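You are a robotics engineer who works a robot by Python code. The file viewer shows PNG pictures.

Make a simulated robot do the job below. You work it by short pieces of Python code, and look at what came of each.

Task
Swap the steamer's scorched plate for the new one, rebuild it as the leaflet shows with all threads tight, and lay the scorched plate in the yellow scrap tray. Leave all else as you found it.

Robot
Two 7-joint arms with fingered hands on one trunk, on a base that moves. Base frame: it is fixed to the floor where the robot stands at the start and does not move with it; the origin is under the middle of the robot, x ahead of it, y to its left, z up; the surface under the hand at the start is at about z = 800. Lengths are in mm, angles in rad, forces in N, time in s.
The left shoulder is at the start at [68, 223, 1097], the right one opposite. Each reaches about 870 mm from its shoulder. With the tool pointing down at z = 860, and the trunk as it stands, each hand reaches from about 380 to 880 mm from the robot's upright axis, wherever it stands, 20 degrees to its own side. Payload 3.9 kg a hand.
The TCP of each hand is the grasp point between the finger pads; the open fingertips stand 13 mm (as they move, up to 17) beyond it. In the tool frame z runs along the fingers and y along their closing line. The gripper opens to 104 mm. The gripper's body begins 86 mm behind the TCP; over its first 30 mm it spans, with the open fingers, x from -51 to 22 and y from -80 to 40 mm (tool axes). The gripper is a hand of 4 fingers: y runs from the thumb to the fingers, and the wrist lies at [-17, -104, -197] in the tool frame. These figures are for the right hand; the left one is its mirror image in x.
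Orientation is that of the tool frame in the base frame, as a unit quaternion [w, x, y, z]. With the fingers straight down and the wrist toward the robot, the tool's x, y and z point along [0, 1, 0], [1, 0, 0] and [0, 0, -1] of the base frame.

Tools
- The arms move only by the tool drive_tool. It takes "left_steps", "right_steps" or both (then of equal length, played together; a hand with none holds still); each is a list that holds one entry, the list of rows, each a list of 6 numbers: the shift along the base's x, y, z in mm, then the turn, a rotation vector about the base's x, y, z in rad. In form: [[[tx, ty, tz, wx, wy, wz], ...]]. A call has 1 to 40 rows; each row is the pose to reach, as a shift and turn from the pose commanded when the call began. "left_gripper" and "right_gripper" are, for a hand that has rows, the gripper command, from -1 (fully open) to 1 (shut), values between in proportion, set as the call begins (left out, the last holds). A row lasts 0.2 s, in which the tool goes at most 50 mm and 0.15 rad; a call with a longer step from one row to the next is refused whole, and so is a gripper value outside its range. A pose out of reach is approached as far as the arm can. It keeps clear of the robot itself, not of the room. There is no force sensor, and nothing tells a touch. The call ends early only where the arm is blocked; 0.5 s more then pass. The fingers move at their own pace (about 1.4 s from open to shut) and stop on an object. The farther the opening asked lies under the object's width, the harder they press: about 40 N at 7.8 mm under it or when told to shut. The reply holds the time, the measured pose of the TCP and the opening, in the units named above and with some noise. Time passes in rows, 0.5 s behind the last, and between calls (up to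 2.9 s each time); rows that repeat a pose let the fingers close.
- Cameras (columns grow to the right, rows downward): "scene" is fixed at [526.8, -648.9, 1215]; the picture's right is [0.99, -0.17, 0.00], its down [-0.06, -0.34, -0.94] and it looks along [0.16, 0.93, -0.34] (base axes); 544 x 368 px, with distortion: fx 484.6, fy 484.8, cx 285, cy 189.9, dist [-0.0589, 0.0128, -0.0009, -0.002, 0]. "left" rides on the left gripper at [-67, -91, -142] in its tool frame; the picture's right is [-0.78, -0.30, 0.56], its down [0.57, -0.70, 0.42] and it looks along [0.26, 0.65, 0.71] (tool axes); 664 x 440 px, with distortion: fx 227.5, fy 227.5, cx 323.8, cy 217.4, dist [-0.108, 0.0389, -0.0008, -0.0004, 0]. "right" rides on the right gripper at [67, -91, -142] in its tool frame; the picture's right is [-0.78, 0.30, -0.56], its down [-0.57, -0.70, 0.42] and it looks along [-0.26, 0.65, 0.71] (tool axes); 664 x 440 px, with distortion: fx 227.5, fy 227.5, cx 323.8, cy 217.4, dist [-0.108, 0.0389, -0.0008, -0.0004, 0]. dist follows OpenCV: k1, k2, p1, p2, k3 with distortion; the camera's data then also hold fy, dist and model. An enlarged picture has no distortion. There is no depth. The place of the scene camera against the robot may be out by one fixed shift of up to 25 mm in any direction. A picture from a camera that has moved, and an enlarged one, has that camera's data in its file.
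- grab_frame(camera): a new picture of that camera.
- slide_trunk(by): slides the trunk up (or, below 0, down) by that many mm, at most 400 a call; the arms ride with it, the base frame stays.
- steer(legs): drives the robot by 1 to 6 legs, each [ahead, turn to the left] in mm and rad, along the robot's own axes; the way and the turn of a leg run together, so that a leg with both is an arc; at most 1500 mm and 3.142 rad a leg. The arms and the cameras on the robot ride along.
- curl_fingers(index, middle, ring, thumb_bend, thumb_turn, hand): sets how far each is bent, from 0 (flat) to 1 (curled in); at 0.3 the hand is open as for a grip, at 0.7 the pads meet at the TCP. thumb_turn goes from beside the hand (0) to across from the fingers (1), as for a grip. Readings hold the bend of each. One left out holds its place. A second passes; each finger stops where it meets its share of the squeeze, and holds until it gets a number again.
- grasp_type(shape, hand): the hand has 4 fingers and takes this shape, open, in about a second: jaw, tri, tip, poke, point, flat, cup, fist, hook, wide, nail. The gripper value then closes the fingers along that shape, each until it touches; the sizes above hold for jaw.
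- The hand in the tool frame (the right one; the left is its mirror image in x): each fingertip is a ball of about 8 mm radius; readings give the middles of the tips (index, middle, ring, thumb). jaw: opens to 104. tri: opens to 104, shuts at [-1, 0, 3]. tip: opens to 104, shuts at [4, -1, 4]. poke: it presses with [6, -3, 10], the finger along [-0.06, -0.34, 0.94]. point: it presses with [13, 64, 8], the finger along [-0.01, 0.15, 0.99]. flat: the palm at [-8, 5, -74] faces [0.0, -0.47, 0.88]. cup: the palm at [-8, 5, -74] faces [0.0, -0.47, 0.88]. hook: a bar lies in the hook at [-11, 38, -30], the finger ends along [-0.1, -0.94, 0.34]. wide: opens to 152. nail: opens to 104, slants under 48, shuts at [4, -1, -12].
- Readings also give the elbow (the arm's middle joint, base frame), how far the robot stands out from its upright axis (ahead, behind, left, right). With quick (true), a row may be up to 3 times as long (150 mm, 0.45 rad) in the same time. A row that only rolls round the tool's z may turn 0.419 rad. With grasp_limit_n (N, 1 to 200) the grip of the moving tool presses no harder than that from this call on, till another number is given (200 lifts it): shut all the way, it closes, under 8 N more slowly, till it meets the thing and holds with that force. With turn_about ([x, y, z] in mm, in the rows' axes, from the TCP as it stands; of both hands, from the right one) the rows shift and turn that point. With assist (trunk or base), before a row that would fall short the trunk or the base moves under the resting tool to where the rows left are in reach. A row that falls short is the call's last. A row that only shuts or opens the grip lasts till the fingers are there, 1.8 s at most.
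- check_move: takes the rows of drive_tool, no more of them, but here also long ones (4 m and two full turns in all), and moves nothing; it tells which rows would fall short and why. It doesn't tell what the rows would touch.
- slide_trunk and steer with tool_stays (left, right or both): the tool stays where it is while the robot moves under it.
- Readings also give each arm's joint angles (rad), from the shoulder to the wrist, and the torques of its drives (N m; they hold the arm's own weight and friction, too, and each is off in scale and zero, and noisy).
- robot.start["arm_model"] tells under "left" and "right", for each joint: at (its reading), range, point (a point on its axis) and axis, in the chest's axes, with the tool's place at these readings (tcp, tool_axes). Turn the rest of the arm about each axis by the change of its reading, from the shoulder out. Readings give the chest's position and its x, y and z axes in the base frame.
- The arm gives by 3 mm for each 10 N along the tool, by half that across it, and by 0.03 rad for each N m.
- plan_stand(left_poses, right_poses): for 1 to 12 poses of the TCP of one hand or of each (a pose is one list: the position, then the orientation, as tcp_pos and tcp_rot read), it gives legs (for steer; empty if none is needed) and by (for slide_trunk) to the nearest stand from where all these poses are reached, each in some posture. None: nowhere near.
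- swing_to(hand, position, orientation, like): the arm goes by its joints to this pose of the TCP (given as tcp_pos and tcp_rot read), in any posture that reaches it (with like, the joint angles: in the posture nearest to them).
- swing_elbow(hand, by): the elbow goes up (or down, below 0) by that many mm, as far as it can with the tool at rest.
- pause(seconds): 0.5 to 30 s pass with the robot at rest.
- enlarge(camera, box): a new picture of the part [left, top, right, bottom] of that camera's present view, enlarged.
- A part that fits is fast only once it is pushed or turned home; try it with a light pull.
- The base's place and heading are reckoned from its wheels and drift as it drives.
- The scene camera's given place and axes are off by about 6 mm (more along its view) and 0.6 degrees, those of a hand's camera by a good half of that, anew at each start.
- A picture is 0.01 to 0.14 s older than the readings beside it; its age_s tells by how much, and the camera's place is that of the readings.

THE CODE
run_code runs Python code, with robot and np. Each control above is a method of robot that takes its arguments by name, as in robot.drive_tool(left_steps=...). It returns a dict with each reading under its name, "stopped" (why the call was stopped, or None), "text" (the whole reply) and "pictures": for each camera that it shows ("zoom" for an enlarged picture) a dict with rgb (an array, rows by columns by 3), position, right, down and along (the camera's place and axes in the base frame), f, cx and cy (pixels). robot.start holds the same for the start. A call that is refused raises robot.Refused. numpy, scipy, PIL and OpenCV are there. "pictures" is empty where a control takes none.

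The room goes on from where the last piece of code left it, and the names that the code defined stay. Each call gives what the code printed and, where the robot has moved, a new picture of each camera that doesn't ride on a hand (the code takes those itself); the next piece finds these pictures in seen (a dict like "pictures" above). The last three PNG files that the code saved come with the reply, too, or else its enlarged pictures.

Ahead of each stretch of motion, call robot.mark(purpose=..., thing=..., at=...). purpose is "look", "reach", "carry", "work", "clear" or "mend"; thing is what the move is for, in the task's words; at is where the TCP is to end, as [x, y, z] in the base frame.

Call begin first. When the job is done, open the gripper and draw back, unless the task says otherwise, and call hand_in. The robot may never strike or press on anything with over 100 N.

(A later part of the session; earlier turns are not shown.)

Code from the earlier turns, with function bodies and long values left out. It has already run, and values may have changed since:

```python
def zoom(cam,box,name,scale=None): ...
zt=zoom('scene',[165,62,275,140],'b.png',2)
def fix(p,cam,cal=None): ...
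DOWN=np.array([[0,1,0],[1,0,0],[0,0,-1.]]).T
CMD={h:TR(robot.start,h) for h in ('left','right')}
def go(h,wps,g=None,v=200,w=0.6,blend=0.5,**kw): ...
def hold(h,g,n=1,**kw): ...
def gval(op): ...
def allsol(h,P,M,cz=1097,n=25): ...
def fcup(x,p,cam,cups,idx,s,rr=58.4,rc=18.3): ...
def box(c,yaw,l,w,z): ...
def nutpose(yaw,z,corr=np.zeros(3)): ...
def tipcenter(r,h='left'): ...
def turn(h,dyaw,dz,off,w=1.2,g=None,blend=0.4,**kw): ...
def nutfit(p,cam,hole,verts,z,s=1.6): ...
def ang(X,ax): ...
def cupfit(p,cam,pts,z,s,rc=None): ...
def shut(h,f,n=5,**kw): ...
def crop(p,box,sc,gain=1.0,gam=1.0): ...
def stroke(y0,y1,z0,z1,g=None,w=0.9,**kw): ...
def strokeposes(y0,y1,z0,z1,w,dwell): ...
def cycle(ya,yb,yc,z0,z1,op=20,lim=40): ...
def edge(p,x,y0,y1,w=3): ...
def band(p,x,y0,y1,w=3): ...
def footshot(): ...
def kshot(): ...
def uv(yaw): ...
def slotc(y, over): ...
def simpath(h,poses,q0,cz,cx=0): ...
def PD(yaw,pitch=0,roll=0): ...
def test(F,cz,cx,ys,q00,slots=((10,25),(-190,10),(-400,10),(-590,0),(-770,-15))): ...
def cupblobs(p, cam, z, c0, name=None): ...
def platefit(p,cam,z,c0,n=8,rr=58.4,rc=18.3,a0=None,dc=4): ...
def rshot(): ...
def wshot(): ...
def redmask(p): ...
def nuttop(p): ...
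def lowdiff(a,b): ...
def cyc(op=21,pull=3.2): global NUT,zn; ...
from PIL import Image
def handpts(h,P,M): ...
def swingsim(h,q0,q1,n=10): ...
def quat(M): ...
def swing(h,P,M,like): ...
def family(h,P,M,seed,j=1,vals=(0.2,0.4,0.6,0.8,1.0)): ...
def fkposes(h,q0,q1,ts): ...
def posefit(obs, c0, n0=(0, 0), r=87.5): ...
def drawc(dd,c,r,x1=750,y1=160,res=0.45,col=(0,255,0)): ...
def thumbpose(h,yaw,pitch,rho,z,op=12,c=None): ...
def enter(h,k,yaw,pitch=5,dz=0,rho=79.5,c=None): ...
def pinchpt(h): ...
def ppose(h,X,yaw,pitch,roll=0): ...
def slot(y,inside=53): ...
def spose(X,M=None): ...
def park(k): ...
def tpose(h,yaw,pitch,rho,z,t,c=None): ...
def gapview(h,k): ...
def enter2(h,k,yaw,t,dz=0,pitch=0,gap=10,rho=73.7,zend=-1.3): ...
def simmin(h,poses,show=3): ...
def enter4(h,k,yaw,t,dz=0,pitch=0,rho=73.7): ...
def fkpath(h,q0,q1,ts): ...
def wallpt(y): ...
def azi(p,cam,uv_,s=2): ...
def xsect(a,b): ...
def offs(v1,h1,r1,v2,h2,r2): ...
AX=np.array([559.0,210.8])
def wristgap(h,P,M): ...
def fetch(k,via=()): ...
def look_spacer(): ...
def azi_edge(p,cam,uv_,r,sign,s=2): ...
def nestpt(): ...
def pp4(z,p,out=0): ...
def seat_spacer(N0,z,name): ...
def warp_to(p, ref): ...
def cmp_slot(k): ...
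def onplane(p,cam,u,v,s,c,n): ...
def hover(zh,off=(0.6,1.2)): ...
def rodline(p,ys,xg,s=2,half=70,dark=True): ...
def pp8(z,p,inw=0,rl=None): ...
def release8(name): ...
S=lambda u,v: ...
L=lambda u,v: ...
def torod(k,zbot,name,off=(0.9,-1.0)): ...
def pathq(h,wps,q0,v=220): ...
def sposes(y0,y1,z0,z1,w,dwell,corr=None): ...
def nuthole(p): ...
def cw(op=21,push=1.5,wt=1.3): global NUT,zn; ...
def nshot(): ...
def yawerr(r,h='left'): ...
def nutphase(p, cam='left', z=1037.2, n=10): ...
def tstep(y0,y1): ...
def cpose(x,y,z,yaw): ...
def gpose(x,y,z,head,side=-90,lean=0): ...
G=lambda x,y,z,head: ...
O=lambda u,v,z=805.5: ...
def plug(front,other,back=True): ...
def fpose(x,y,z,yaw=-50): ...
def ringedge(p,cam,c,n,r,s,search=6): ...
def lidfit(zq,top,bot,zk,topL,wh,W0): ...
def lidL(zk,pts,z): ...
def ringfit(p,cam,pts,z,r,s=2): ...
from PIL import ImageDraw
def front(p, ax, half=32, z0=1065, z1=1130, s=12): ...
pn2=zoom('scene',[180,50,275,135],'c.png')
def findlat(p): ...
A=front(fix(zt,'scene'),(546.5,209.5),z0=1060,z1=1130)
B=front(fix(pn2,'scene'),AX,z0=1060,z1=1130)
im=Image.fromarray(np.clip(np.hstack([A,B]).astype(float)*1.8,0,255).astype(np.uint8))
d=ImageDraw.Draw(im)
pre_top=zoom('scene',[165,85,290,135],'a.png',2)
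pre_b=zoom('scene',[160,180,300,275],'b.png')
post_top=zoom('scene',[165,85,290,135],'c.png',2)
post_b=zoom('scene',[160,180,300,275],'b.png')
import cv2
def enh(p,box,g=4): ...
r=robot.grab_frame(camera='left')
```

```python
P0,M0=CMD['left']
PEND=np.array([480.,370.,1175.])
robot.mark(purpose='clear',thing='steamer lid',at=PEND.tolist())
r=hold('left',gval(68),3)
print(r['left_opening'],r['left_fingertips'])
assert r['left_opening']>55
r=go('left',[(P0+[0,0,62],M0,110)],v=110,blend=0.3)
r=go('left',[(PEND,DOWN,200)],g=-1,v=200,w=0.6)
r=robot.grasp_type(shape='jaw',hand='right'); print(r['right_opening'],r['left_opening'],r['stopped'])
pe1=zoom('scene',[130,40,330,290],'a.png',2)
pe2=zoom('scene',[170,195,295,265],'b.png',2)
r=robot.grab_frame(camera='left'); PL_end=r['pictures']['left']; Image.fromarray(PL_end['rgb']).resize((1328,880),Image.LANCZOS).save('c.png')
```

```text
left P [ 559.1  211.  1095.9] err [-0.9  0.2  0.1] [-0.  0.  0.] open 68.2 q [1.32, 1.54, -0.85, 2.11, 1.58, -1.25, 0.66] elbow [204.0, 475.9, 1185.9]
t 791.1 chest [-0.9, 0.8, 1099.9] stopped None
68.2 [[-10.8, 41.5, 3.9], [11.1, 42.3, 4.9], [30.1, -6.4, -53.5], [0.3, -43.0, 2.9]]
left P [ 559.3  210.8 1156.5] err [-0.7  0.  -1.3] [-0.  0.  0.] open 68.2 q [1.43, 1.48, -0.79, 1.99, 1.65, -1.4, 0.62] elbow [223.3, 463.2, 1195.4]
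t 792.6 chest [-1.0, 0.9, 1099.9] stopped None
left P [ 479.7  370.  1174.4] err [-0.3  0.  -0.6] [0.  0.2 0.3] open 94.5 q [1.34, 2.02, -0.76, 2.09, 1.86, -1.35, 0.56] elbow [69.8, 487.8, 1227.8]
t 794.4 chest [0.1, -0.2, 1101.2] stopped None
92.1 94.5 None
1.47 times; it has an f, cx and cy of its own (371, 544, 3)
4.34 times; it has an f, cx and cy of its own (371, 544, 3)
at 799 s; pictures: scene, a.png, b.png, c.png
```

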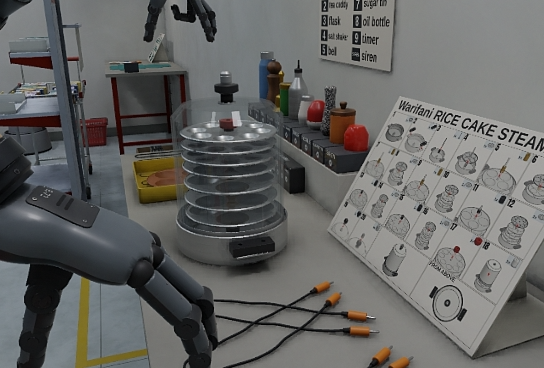

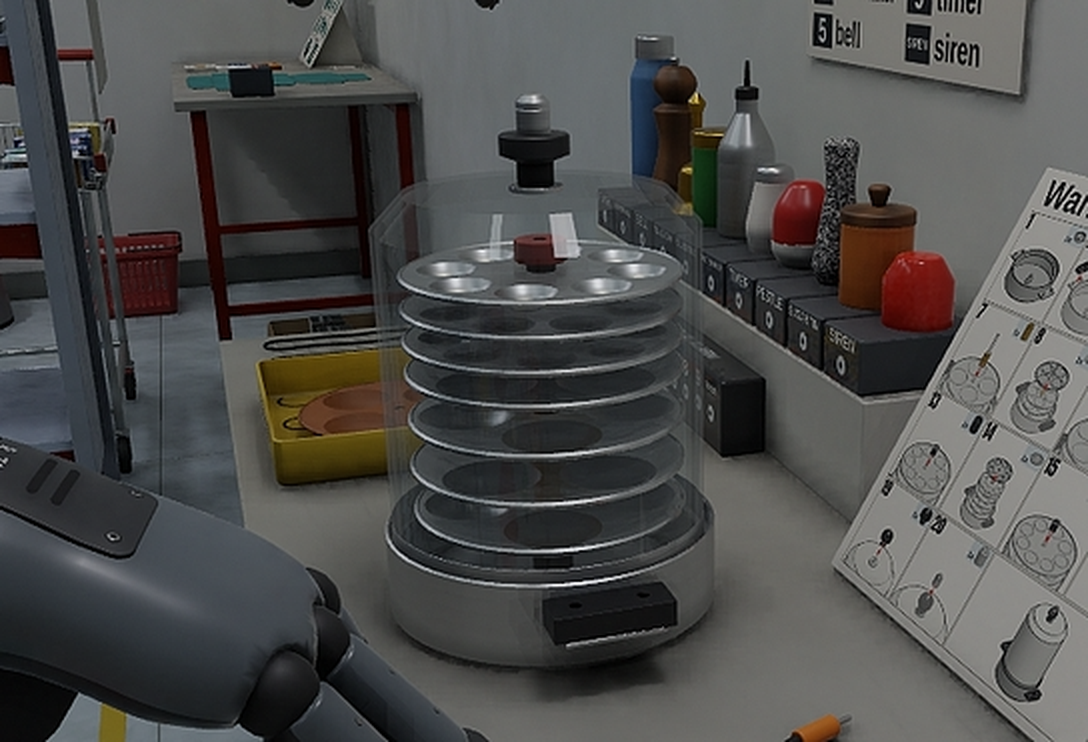

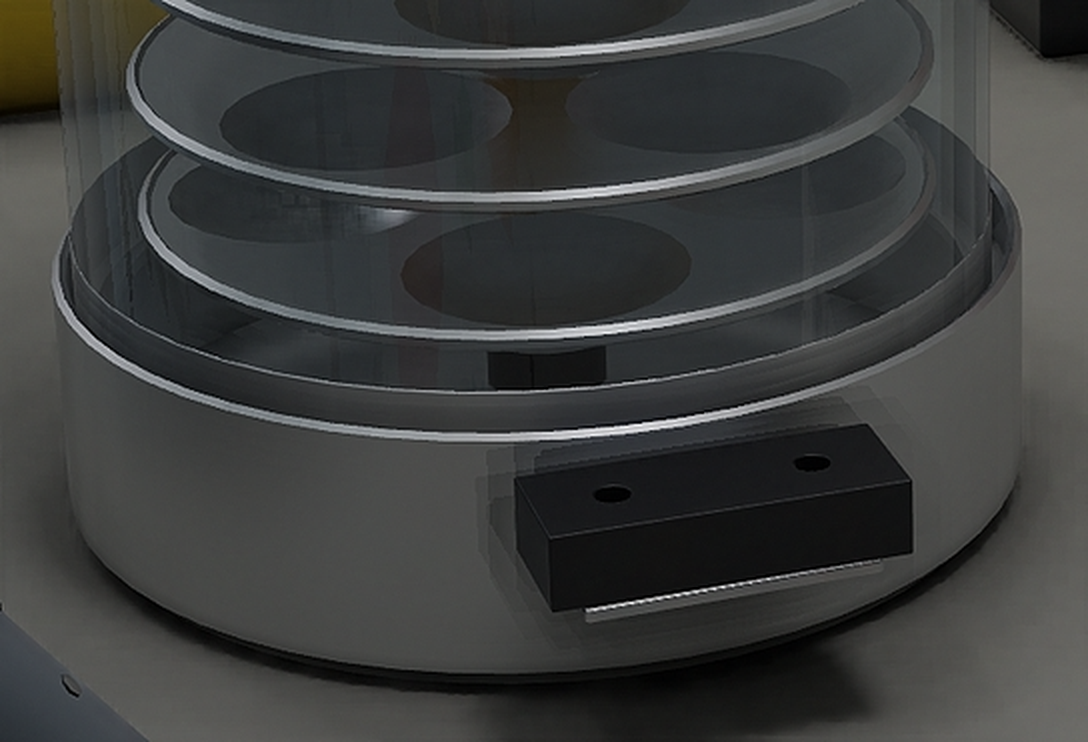

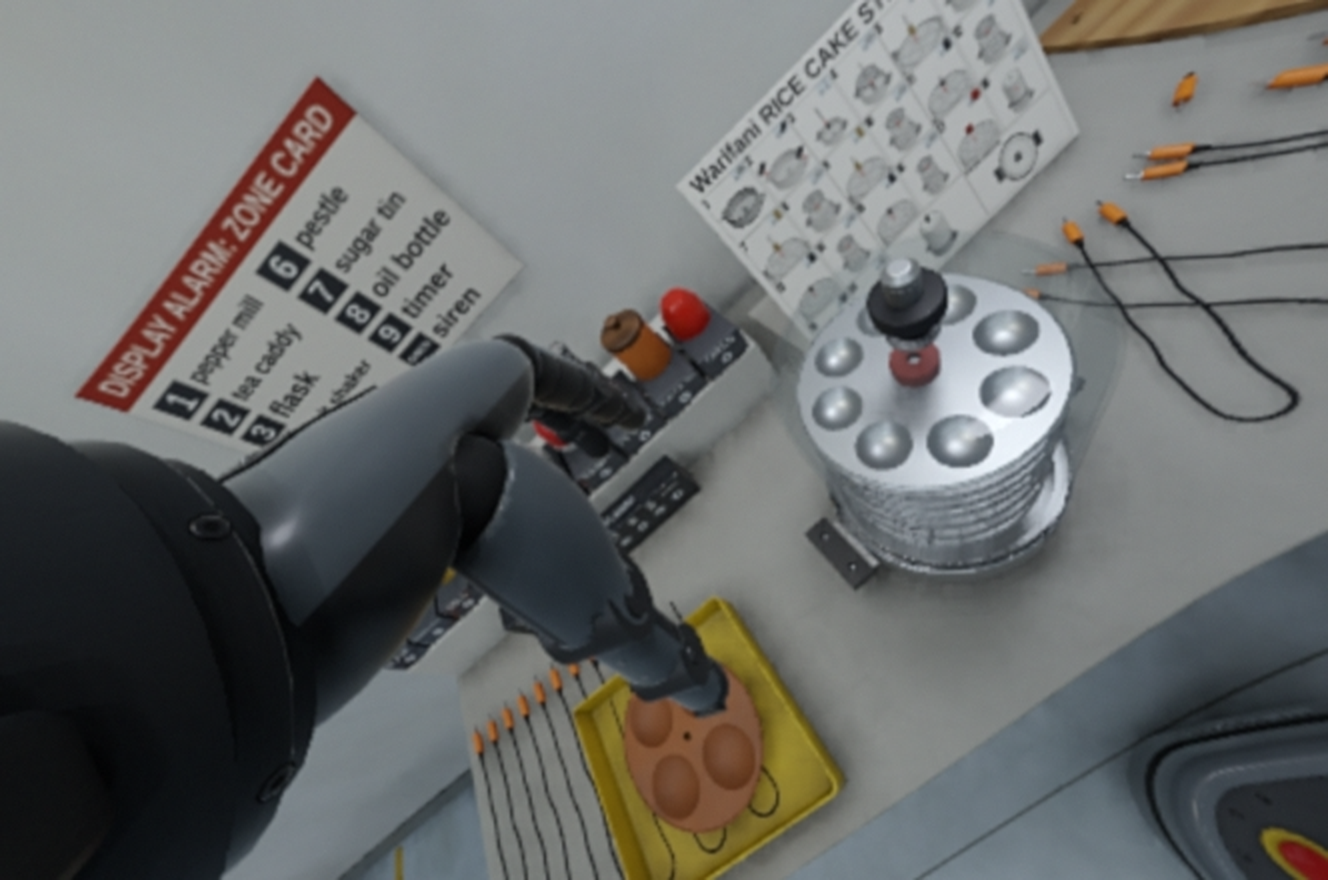

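```python
q1=zoom('left',[385,215,545,315],'x.png'); q2=zoom('left',[260,290,440,430],'x.png')
pn3=zoom('scene',[180,50,275,135],'x.png')
A=front(fix(zt,'scene'),(546.5,209.5),z0=1015,z1=1130,s=6,half=45); B=front(fix(pn3,'scene'),AX,z0=1015,z1=1130,s=6,half=45)
top=np.clip(np.hstack([A,B]).astype(float)*1.7,0,255).astype(np.uint8)
Image.fromarray(top).save('a.png')
Image.fromarray(np.hstack([q1['rgb'],q2['rgb']])).resize((1660,int(q1['rgb'].shape[0]*1660/(2*q1['rgb'].shape[1]))),Image.LANCZOS).save('b.png')
r=robot.grab_frame(camera='right'); PR_end=r['pictures']['right']
sp=robot.start['pictures']; print(sp.keys())
row1=np.hstack([sp['right']['rgb'],PR_end['rgb']]); row2=np.hstack([sp['left']['rgb'],PL_end['rgb']])
Image.fromarray(np.vstack([row1,row2])).resize((1660,1100),Image.LANCZOS).save('c.png')
```

```text
3.73 times; it has an f, cx and cy of its own (441, 664, 3)
2.81 times; it has an f, cx and cy of its own (441, 664, 3)
4.33 times; it has an f, cx and cy of its own (371, 544, 3)
dict_keys(['scene', 'right', 'left'])
at 805 s; pictures: a.png, b.png, c.png
```

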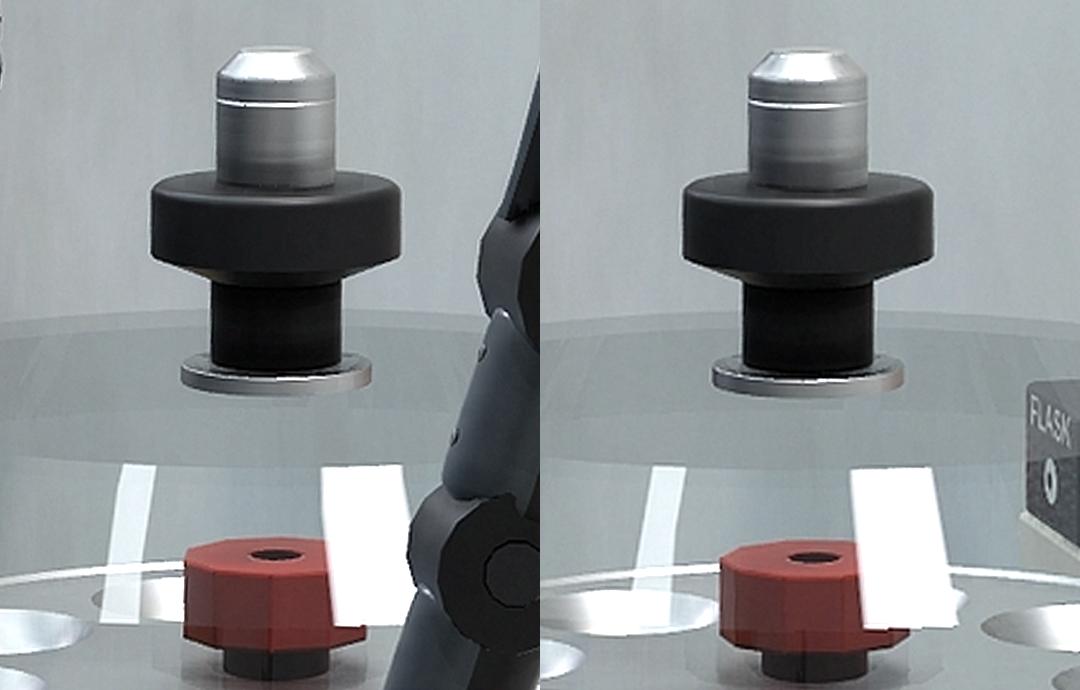

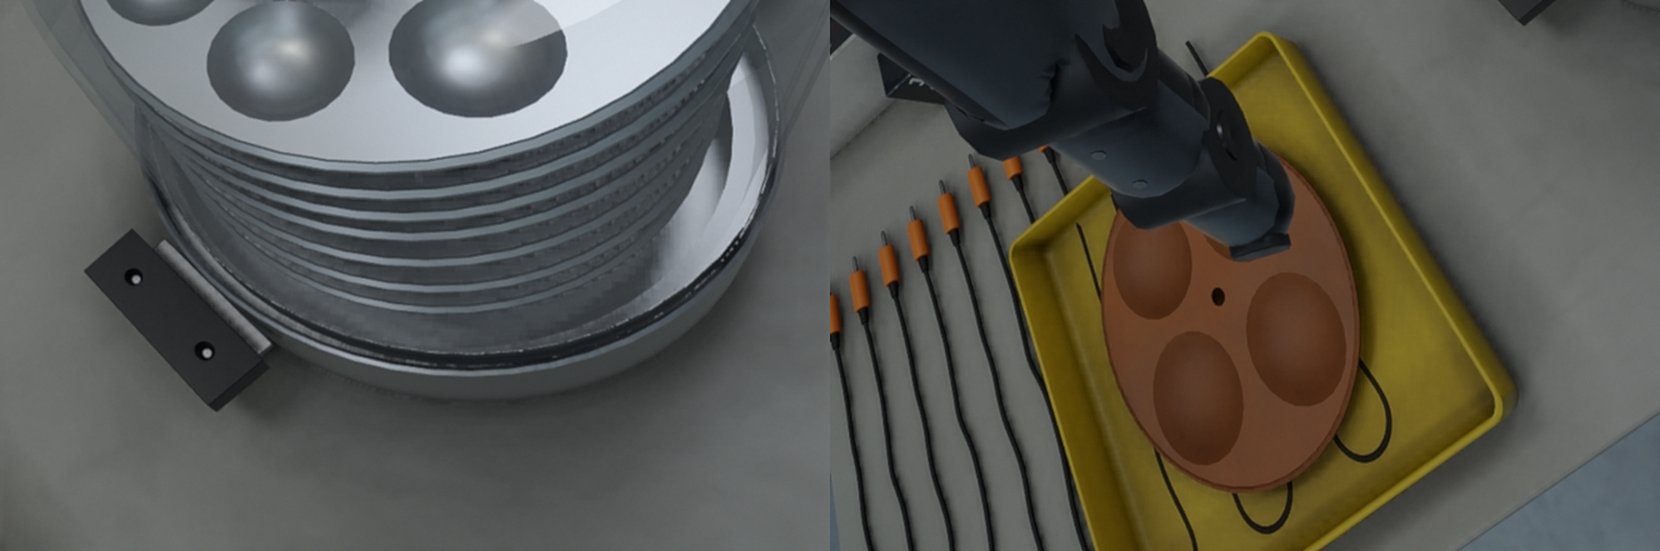

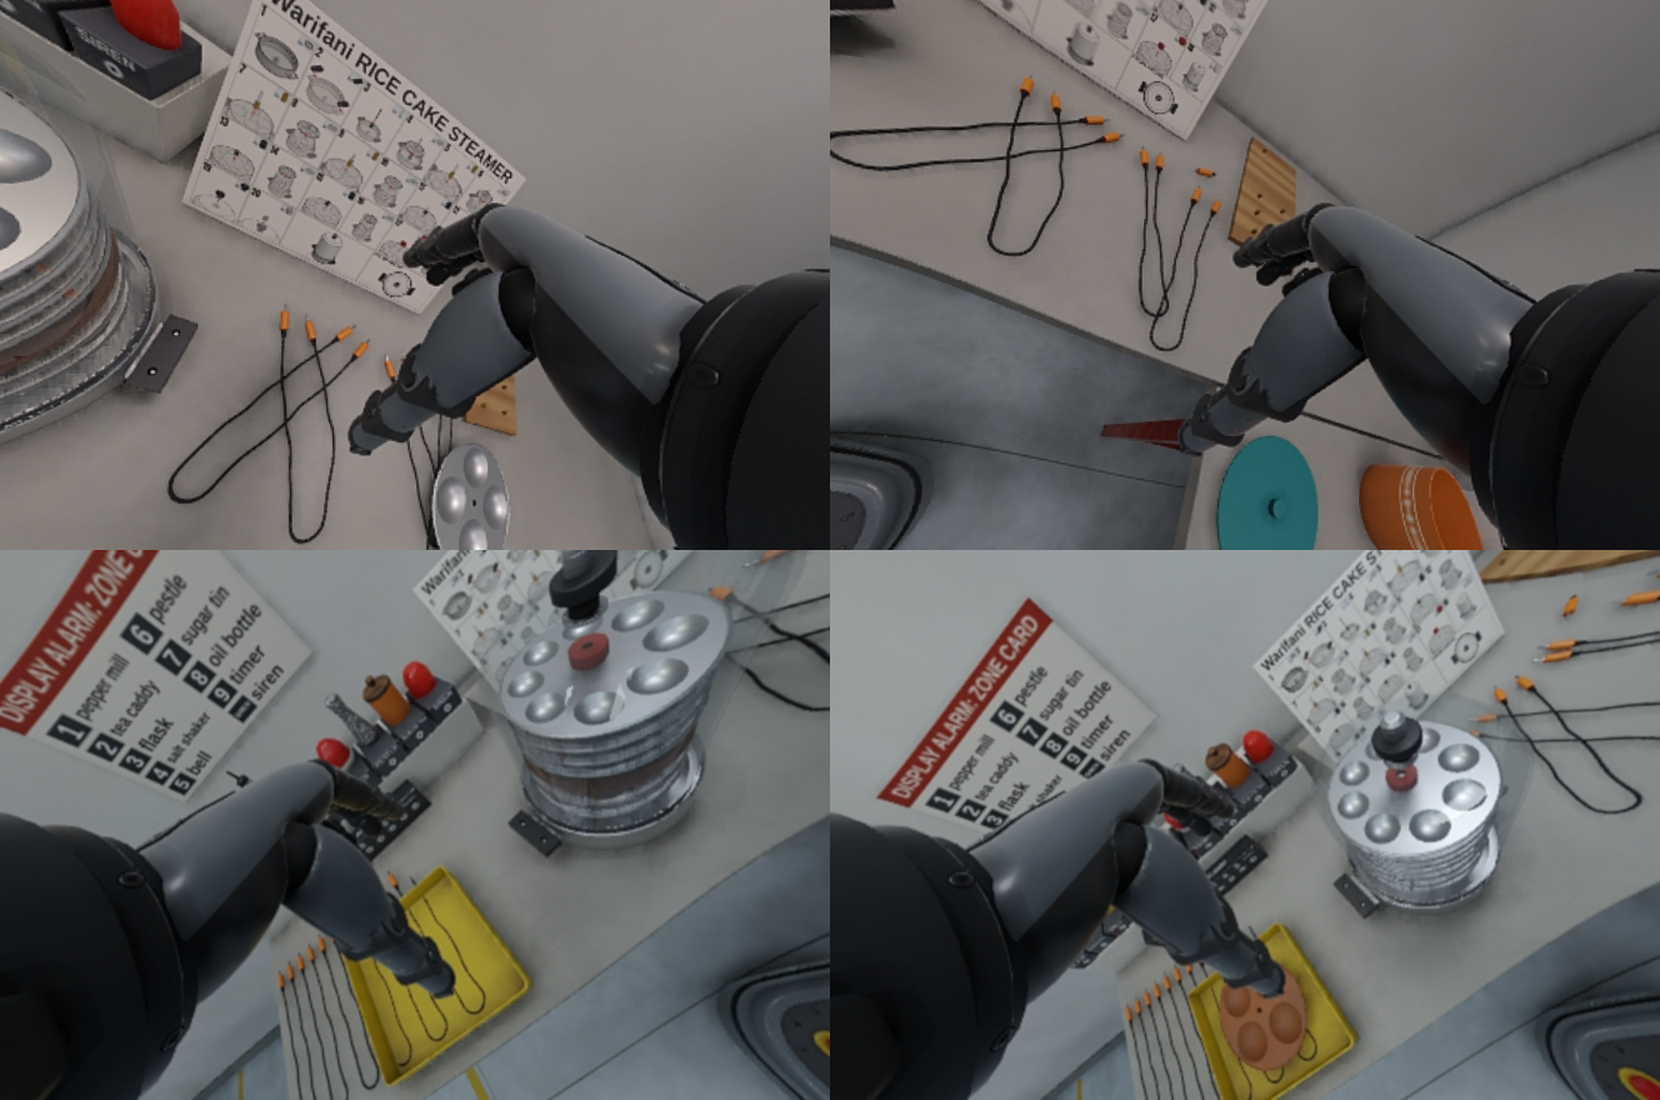

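Request:
hand_in()

```text
Handed in.
```

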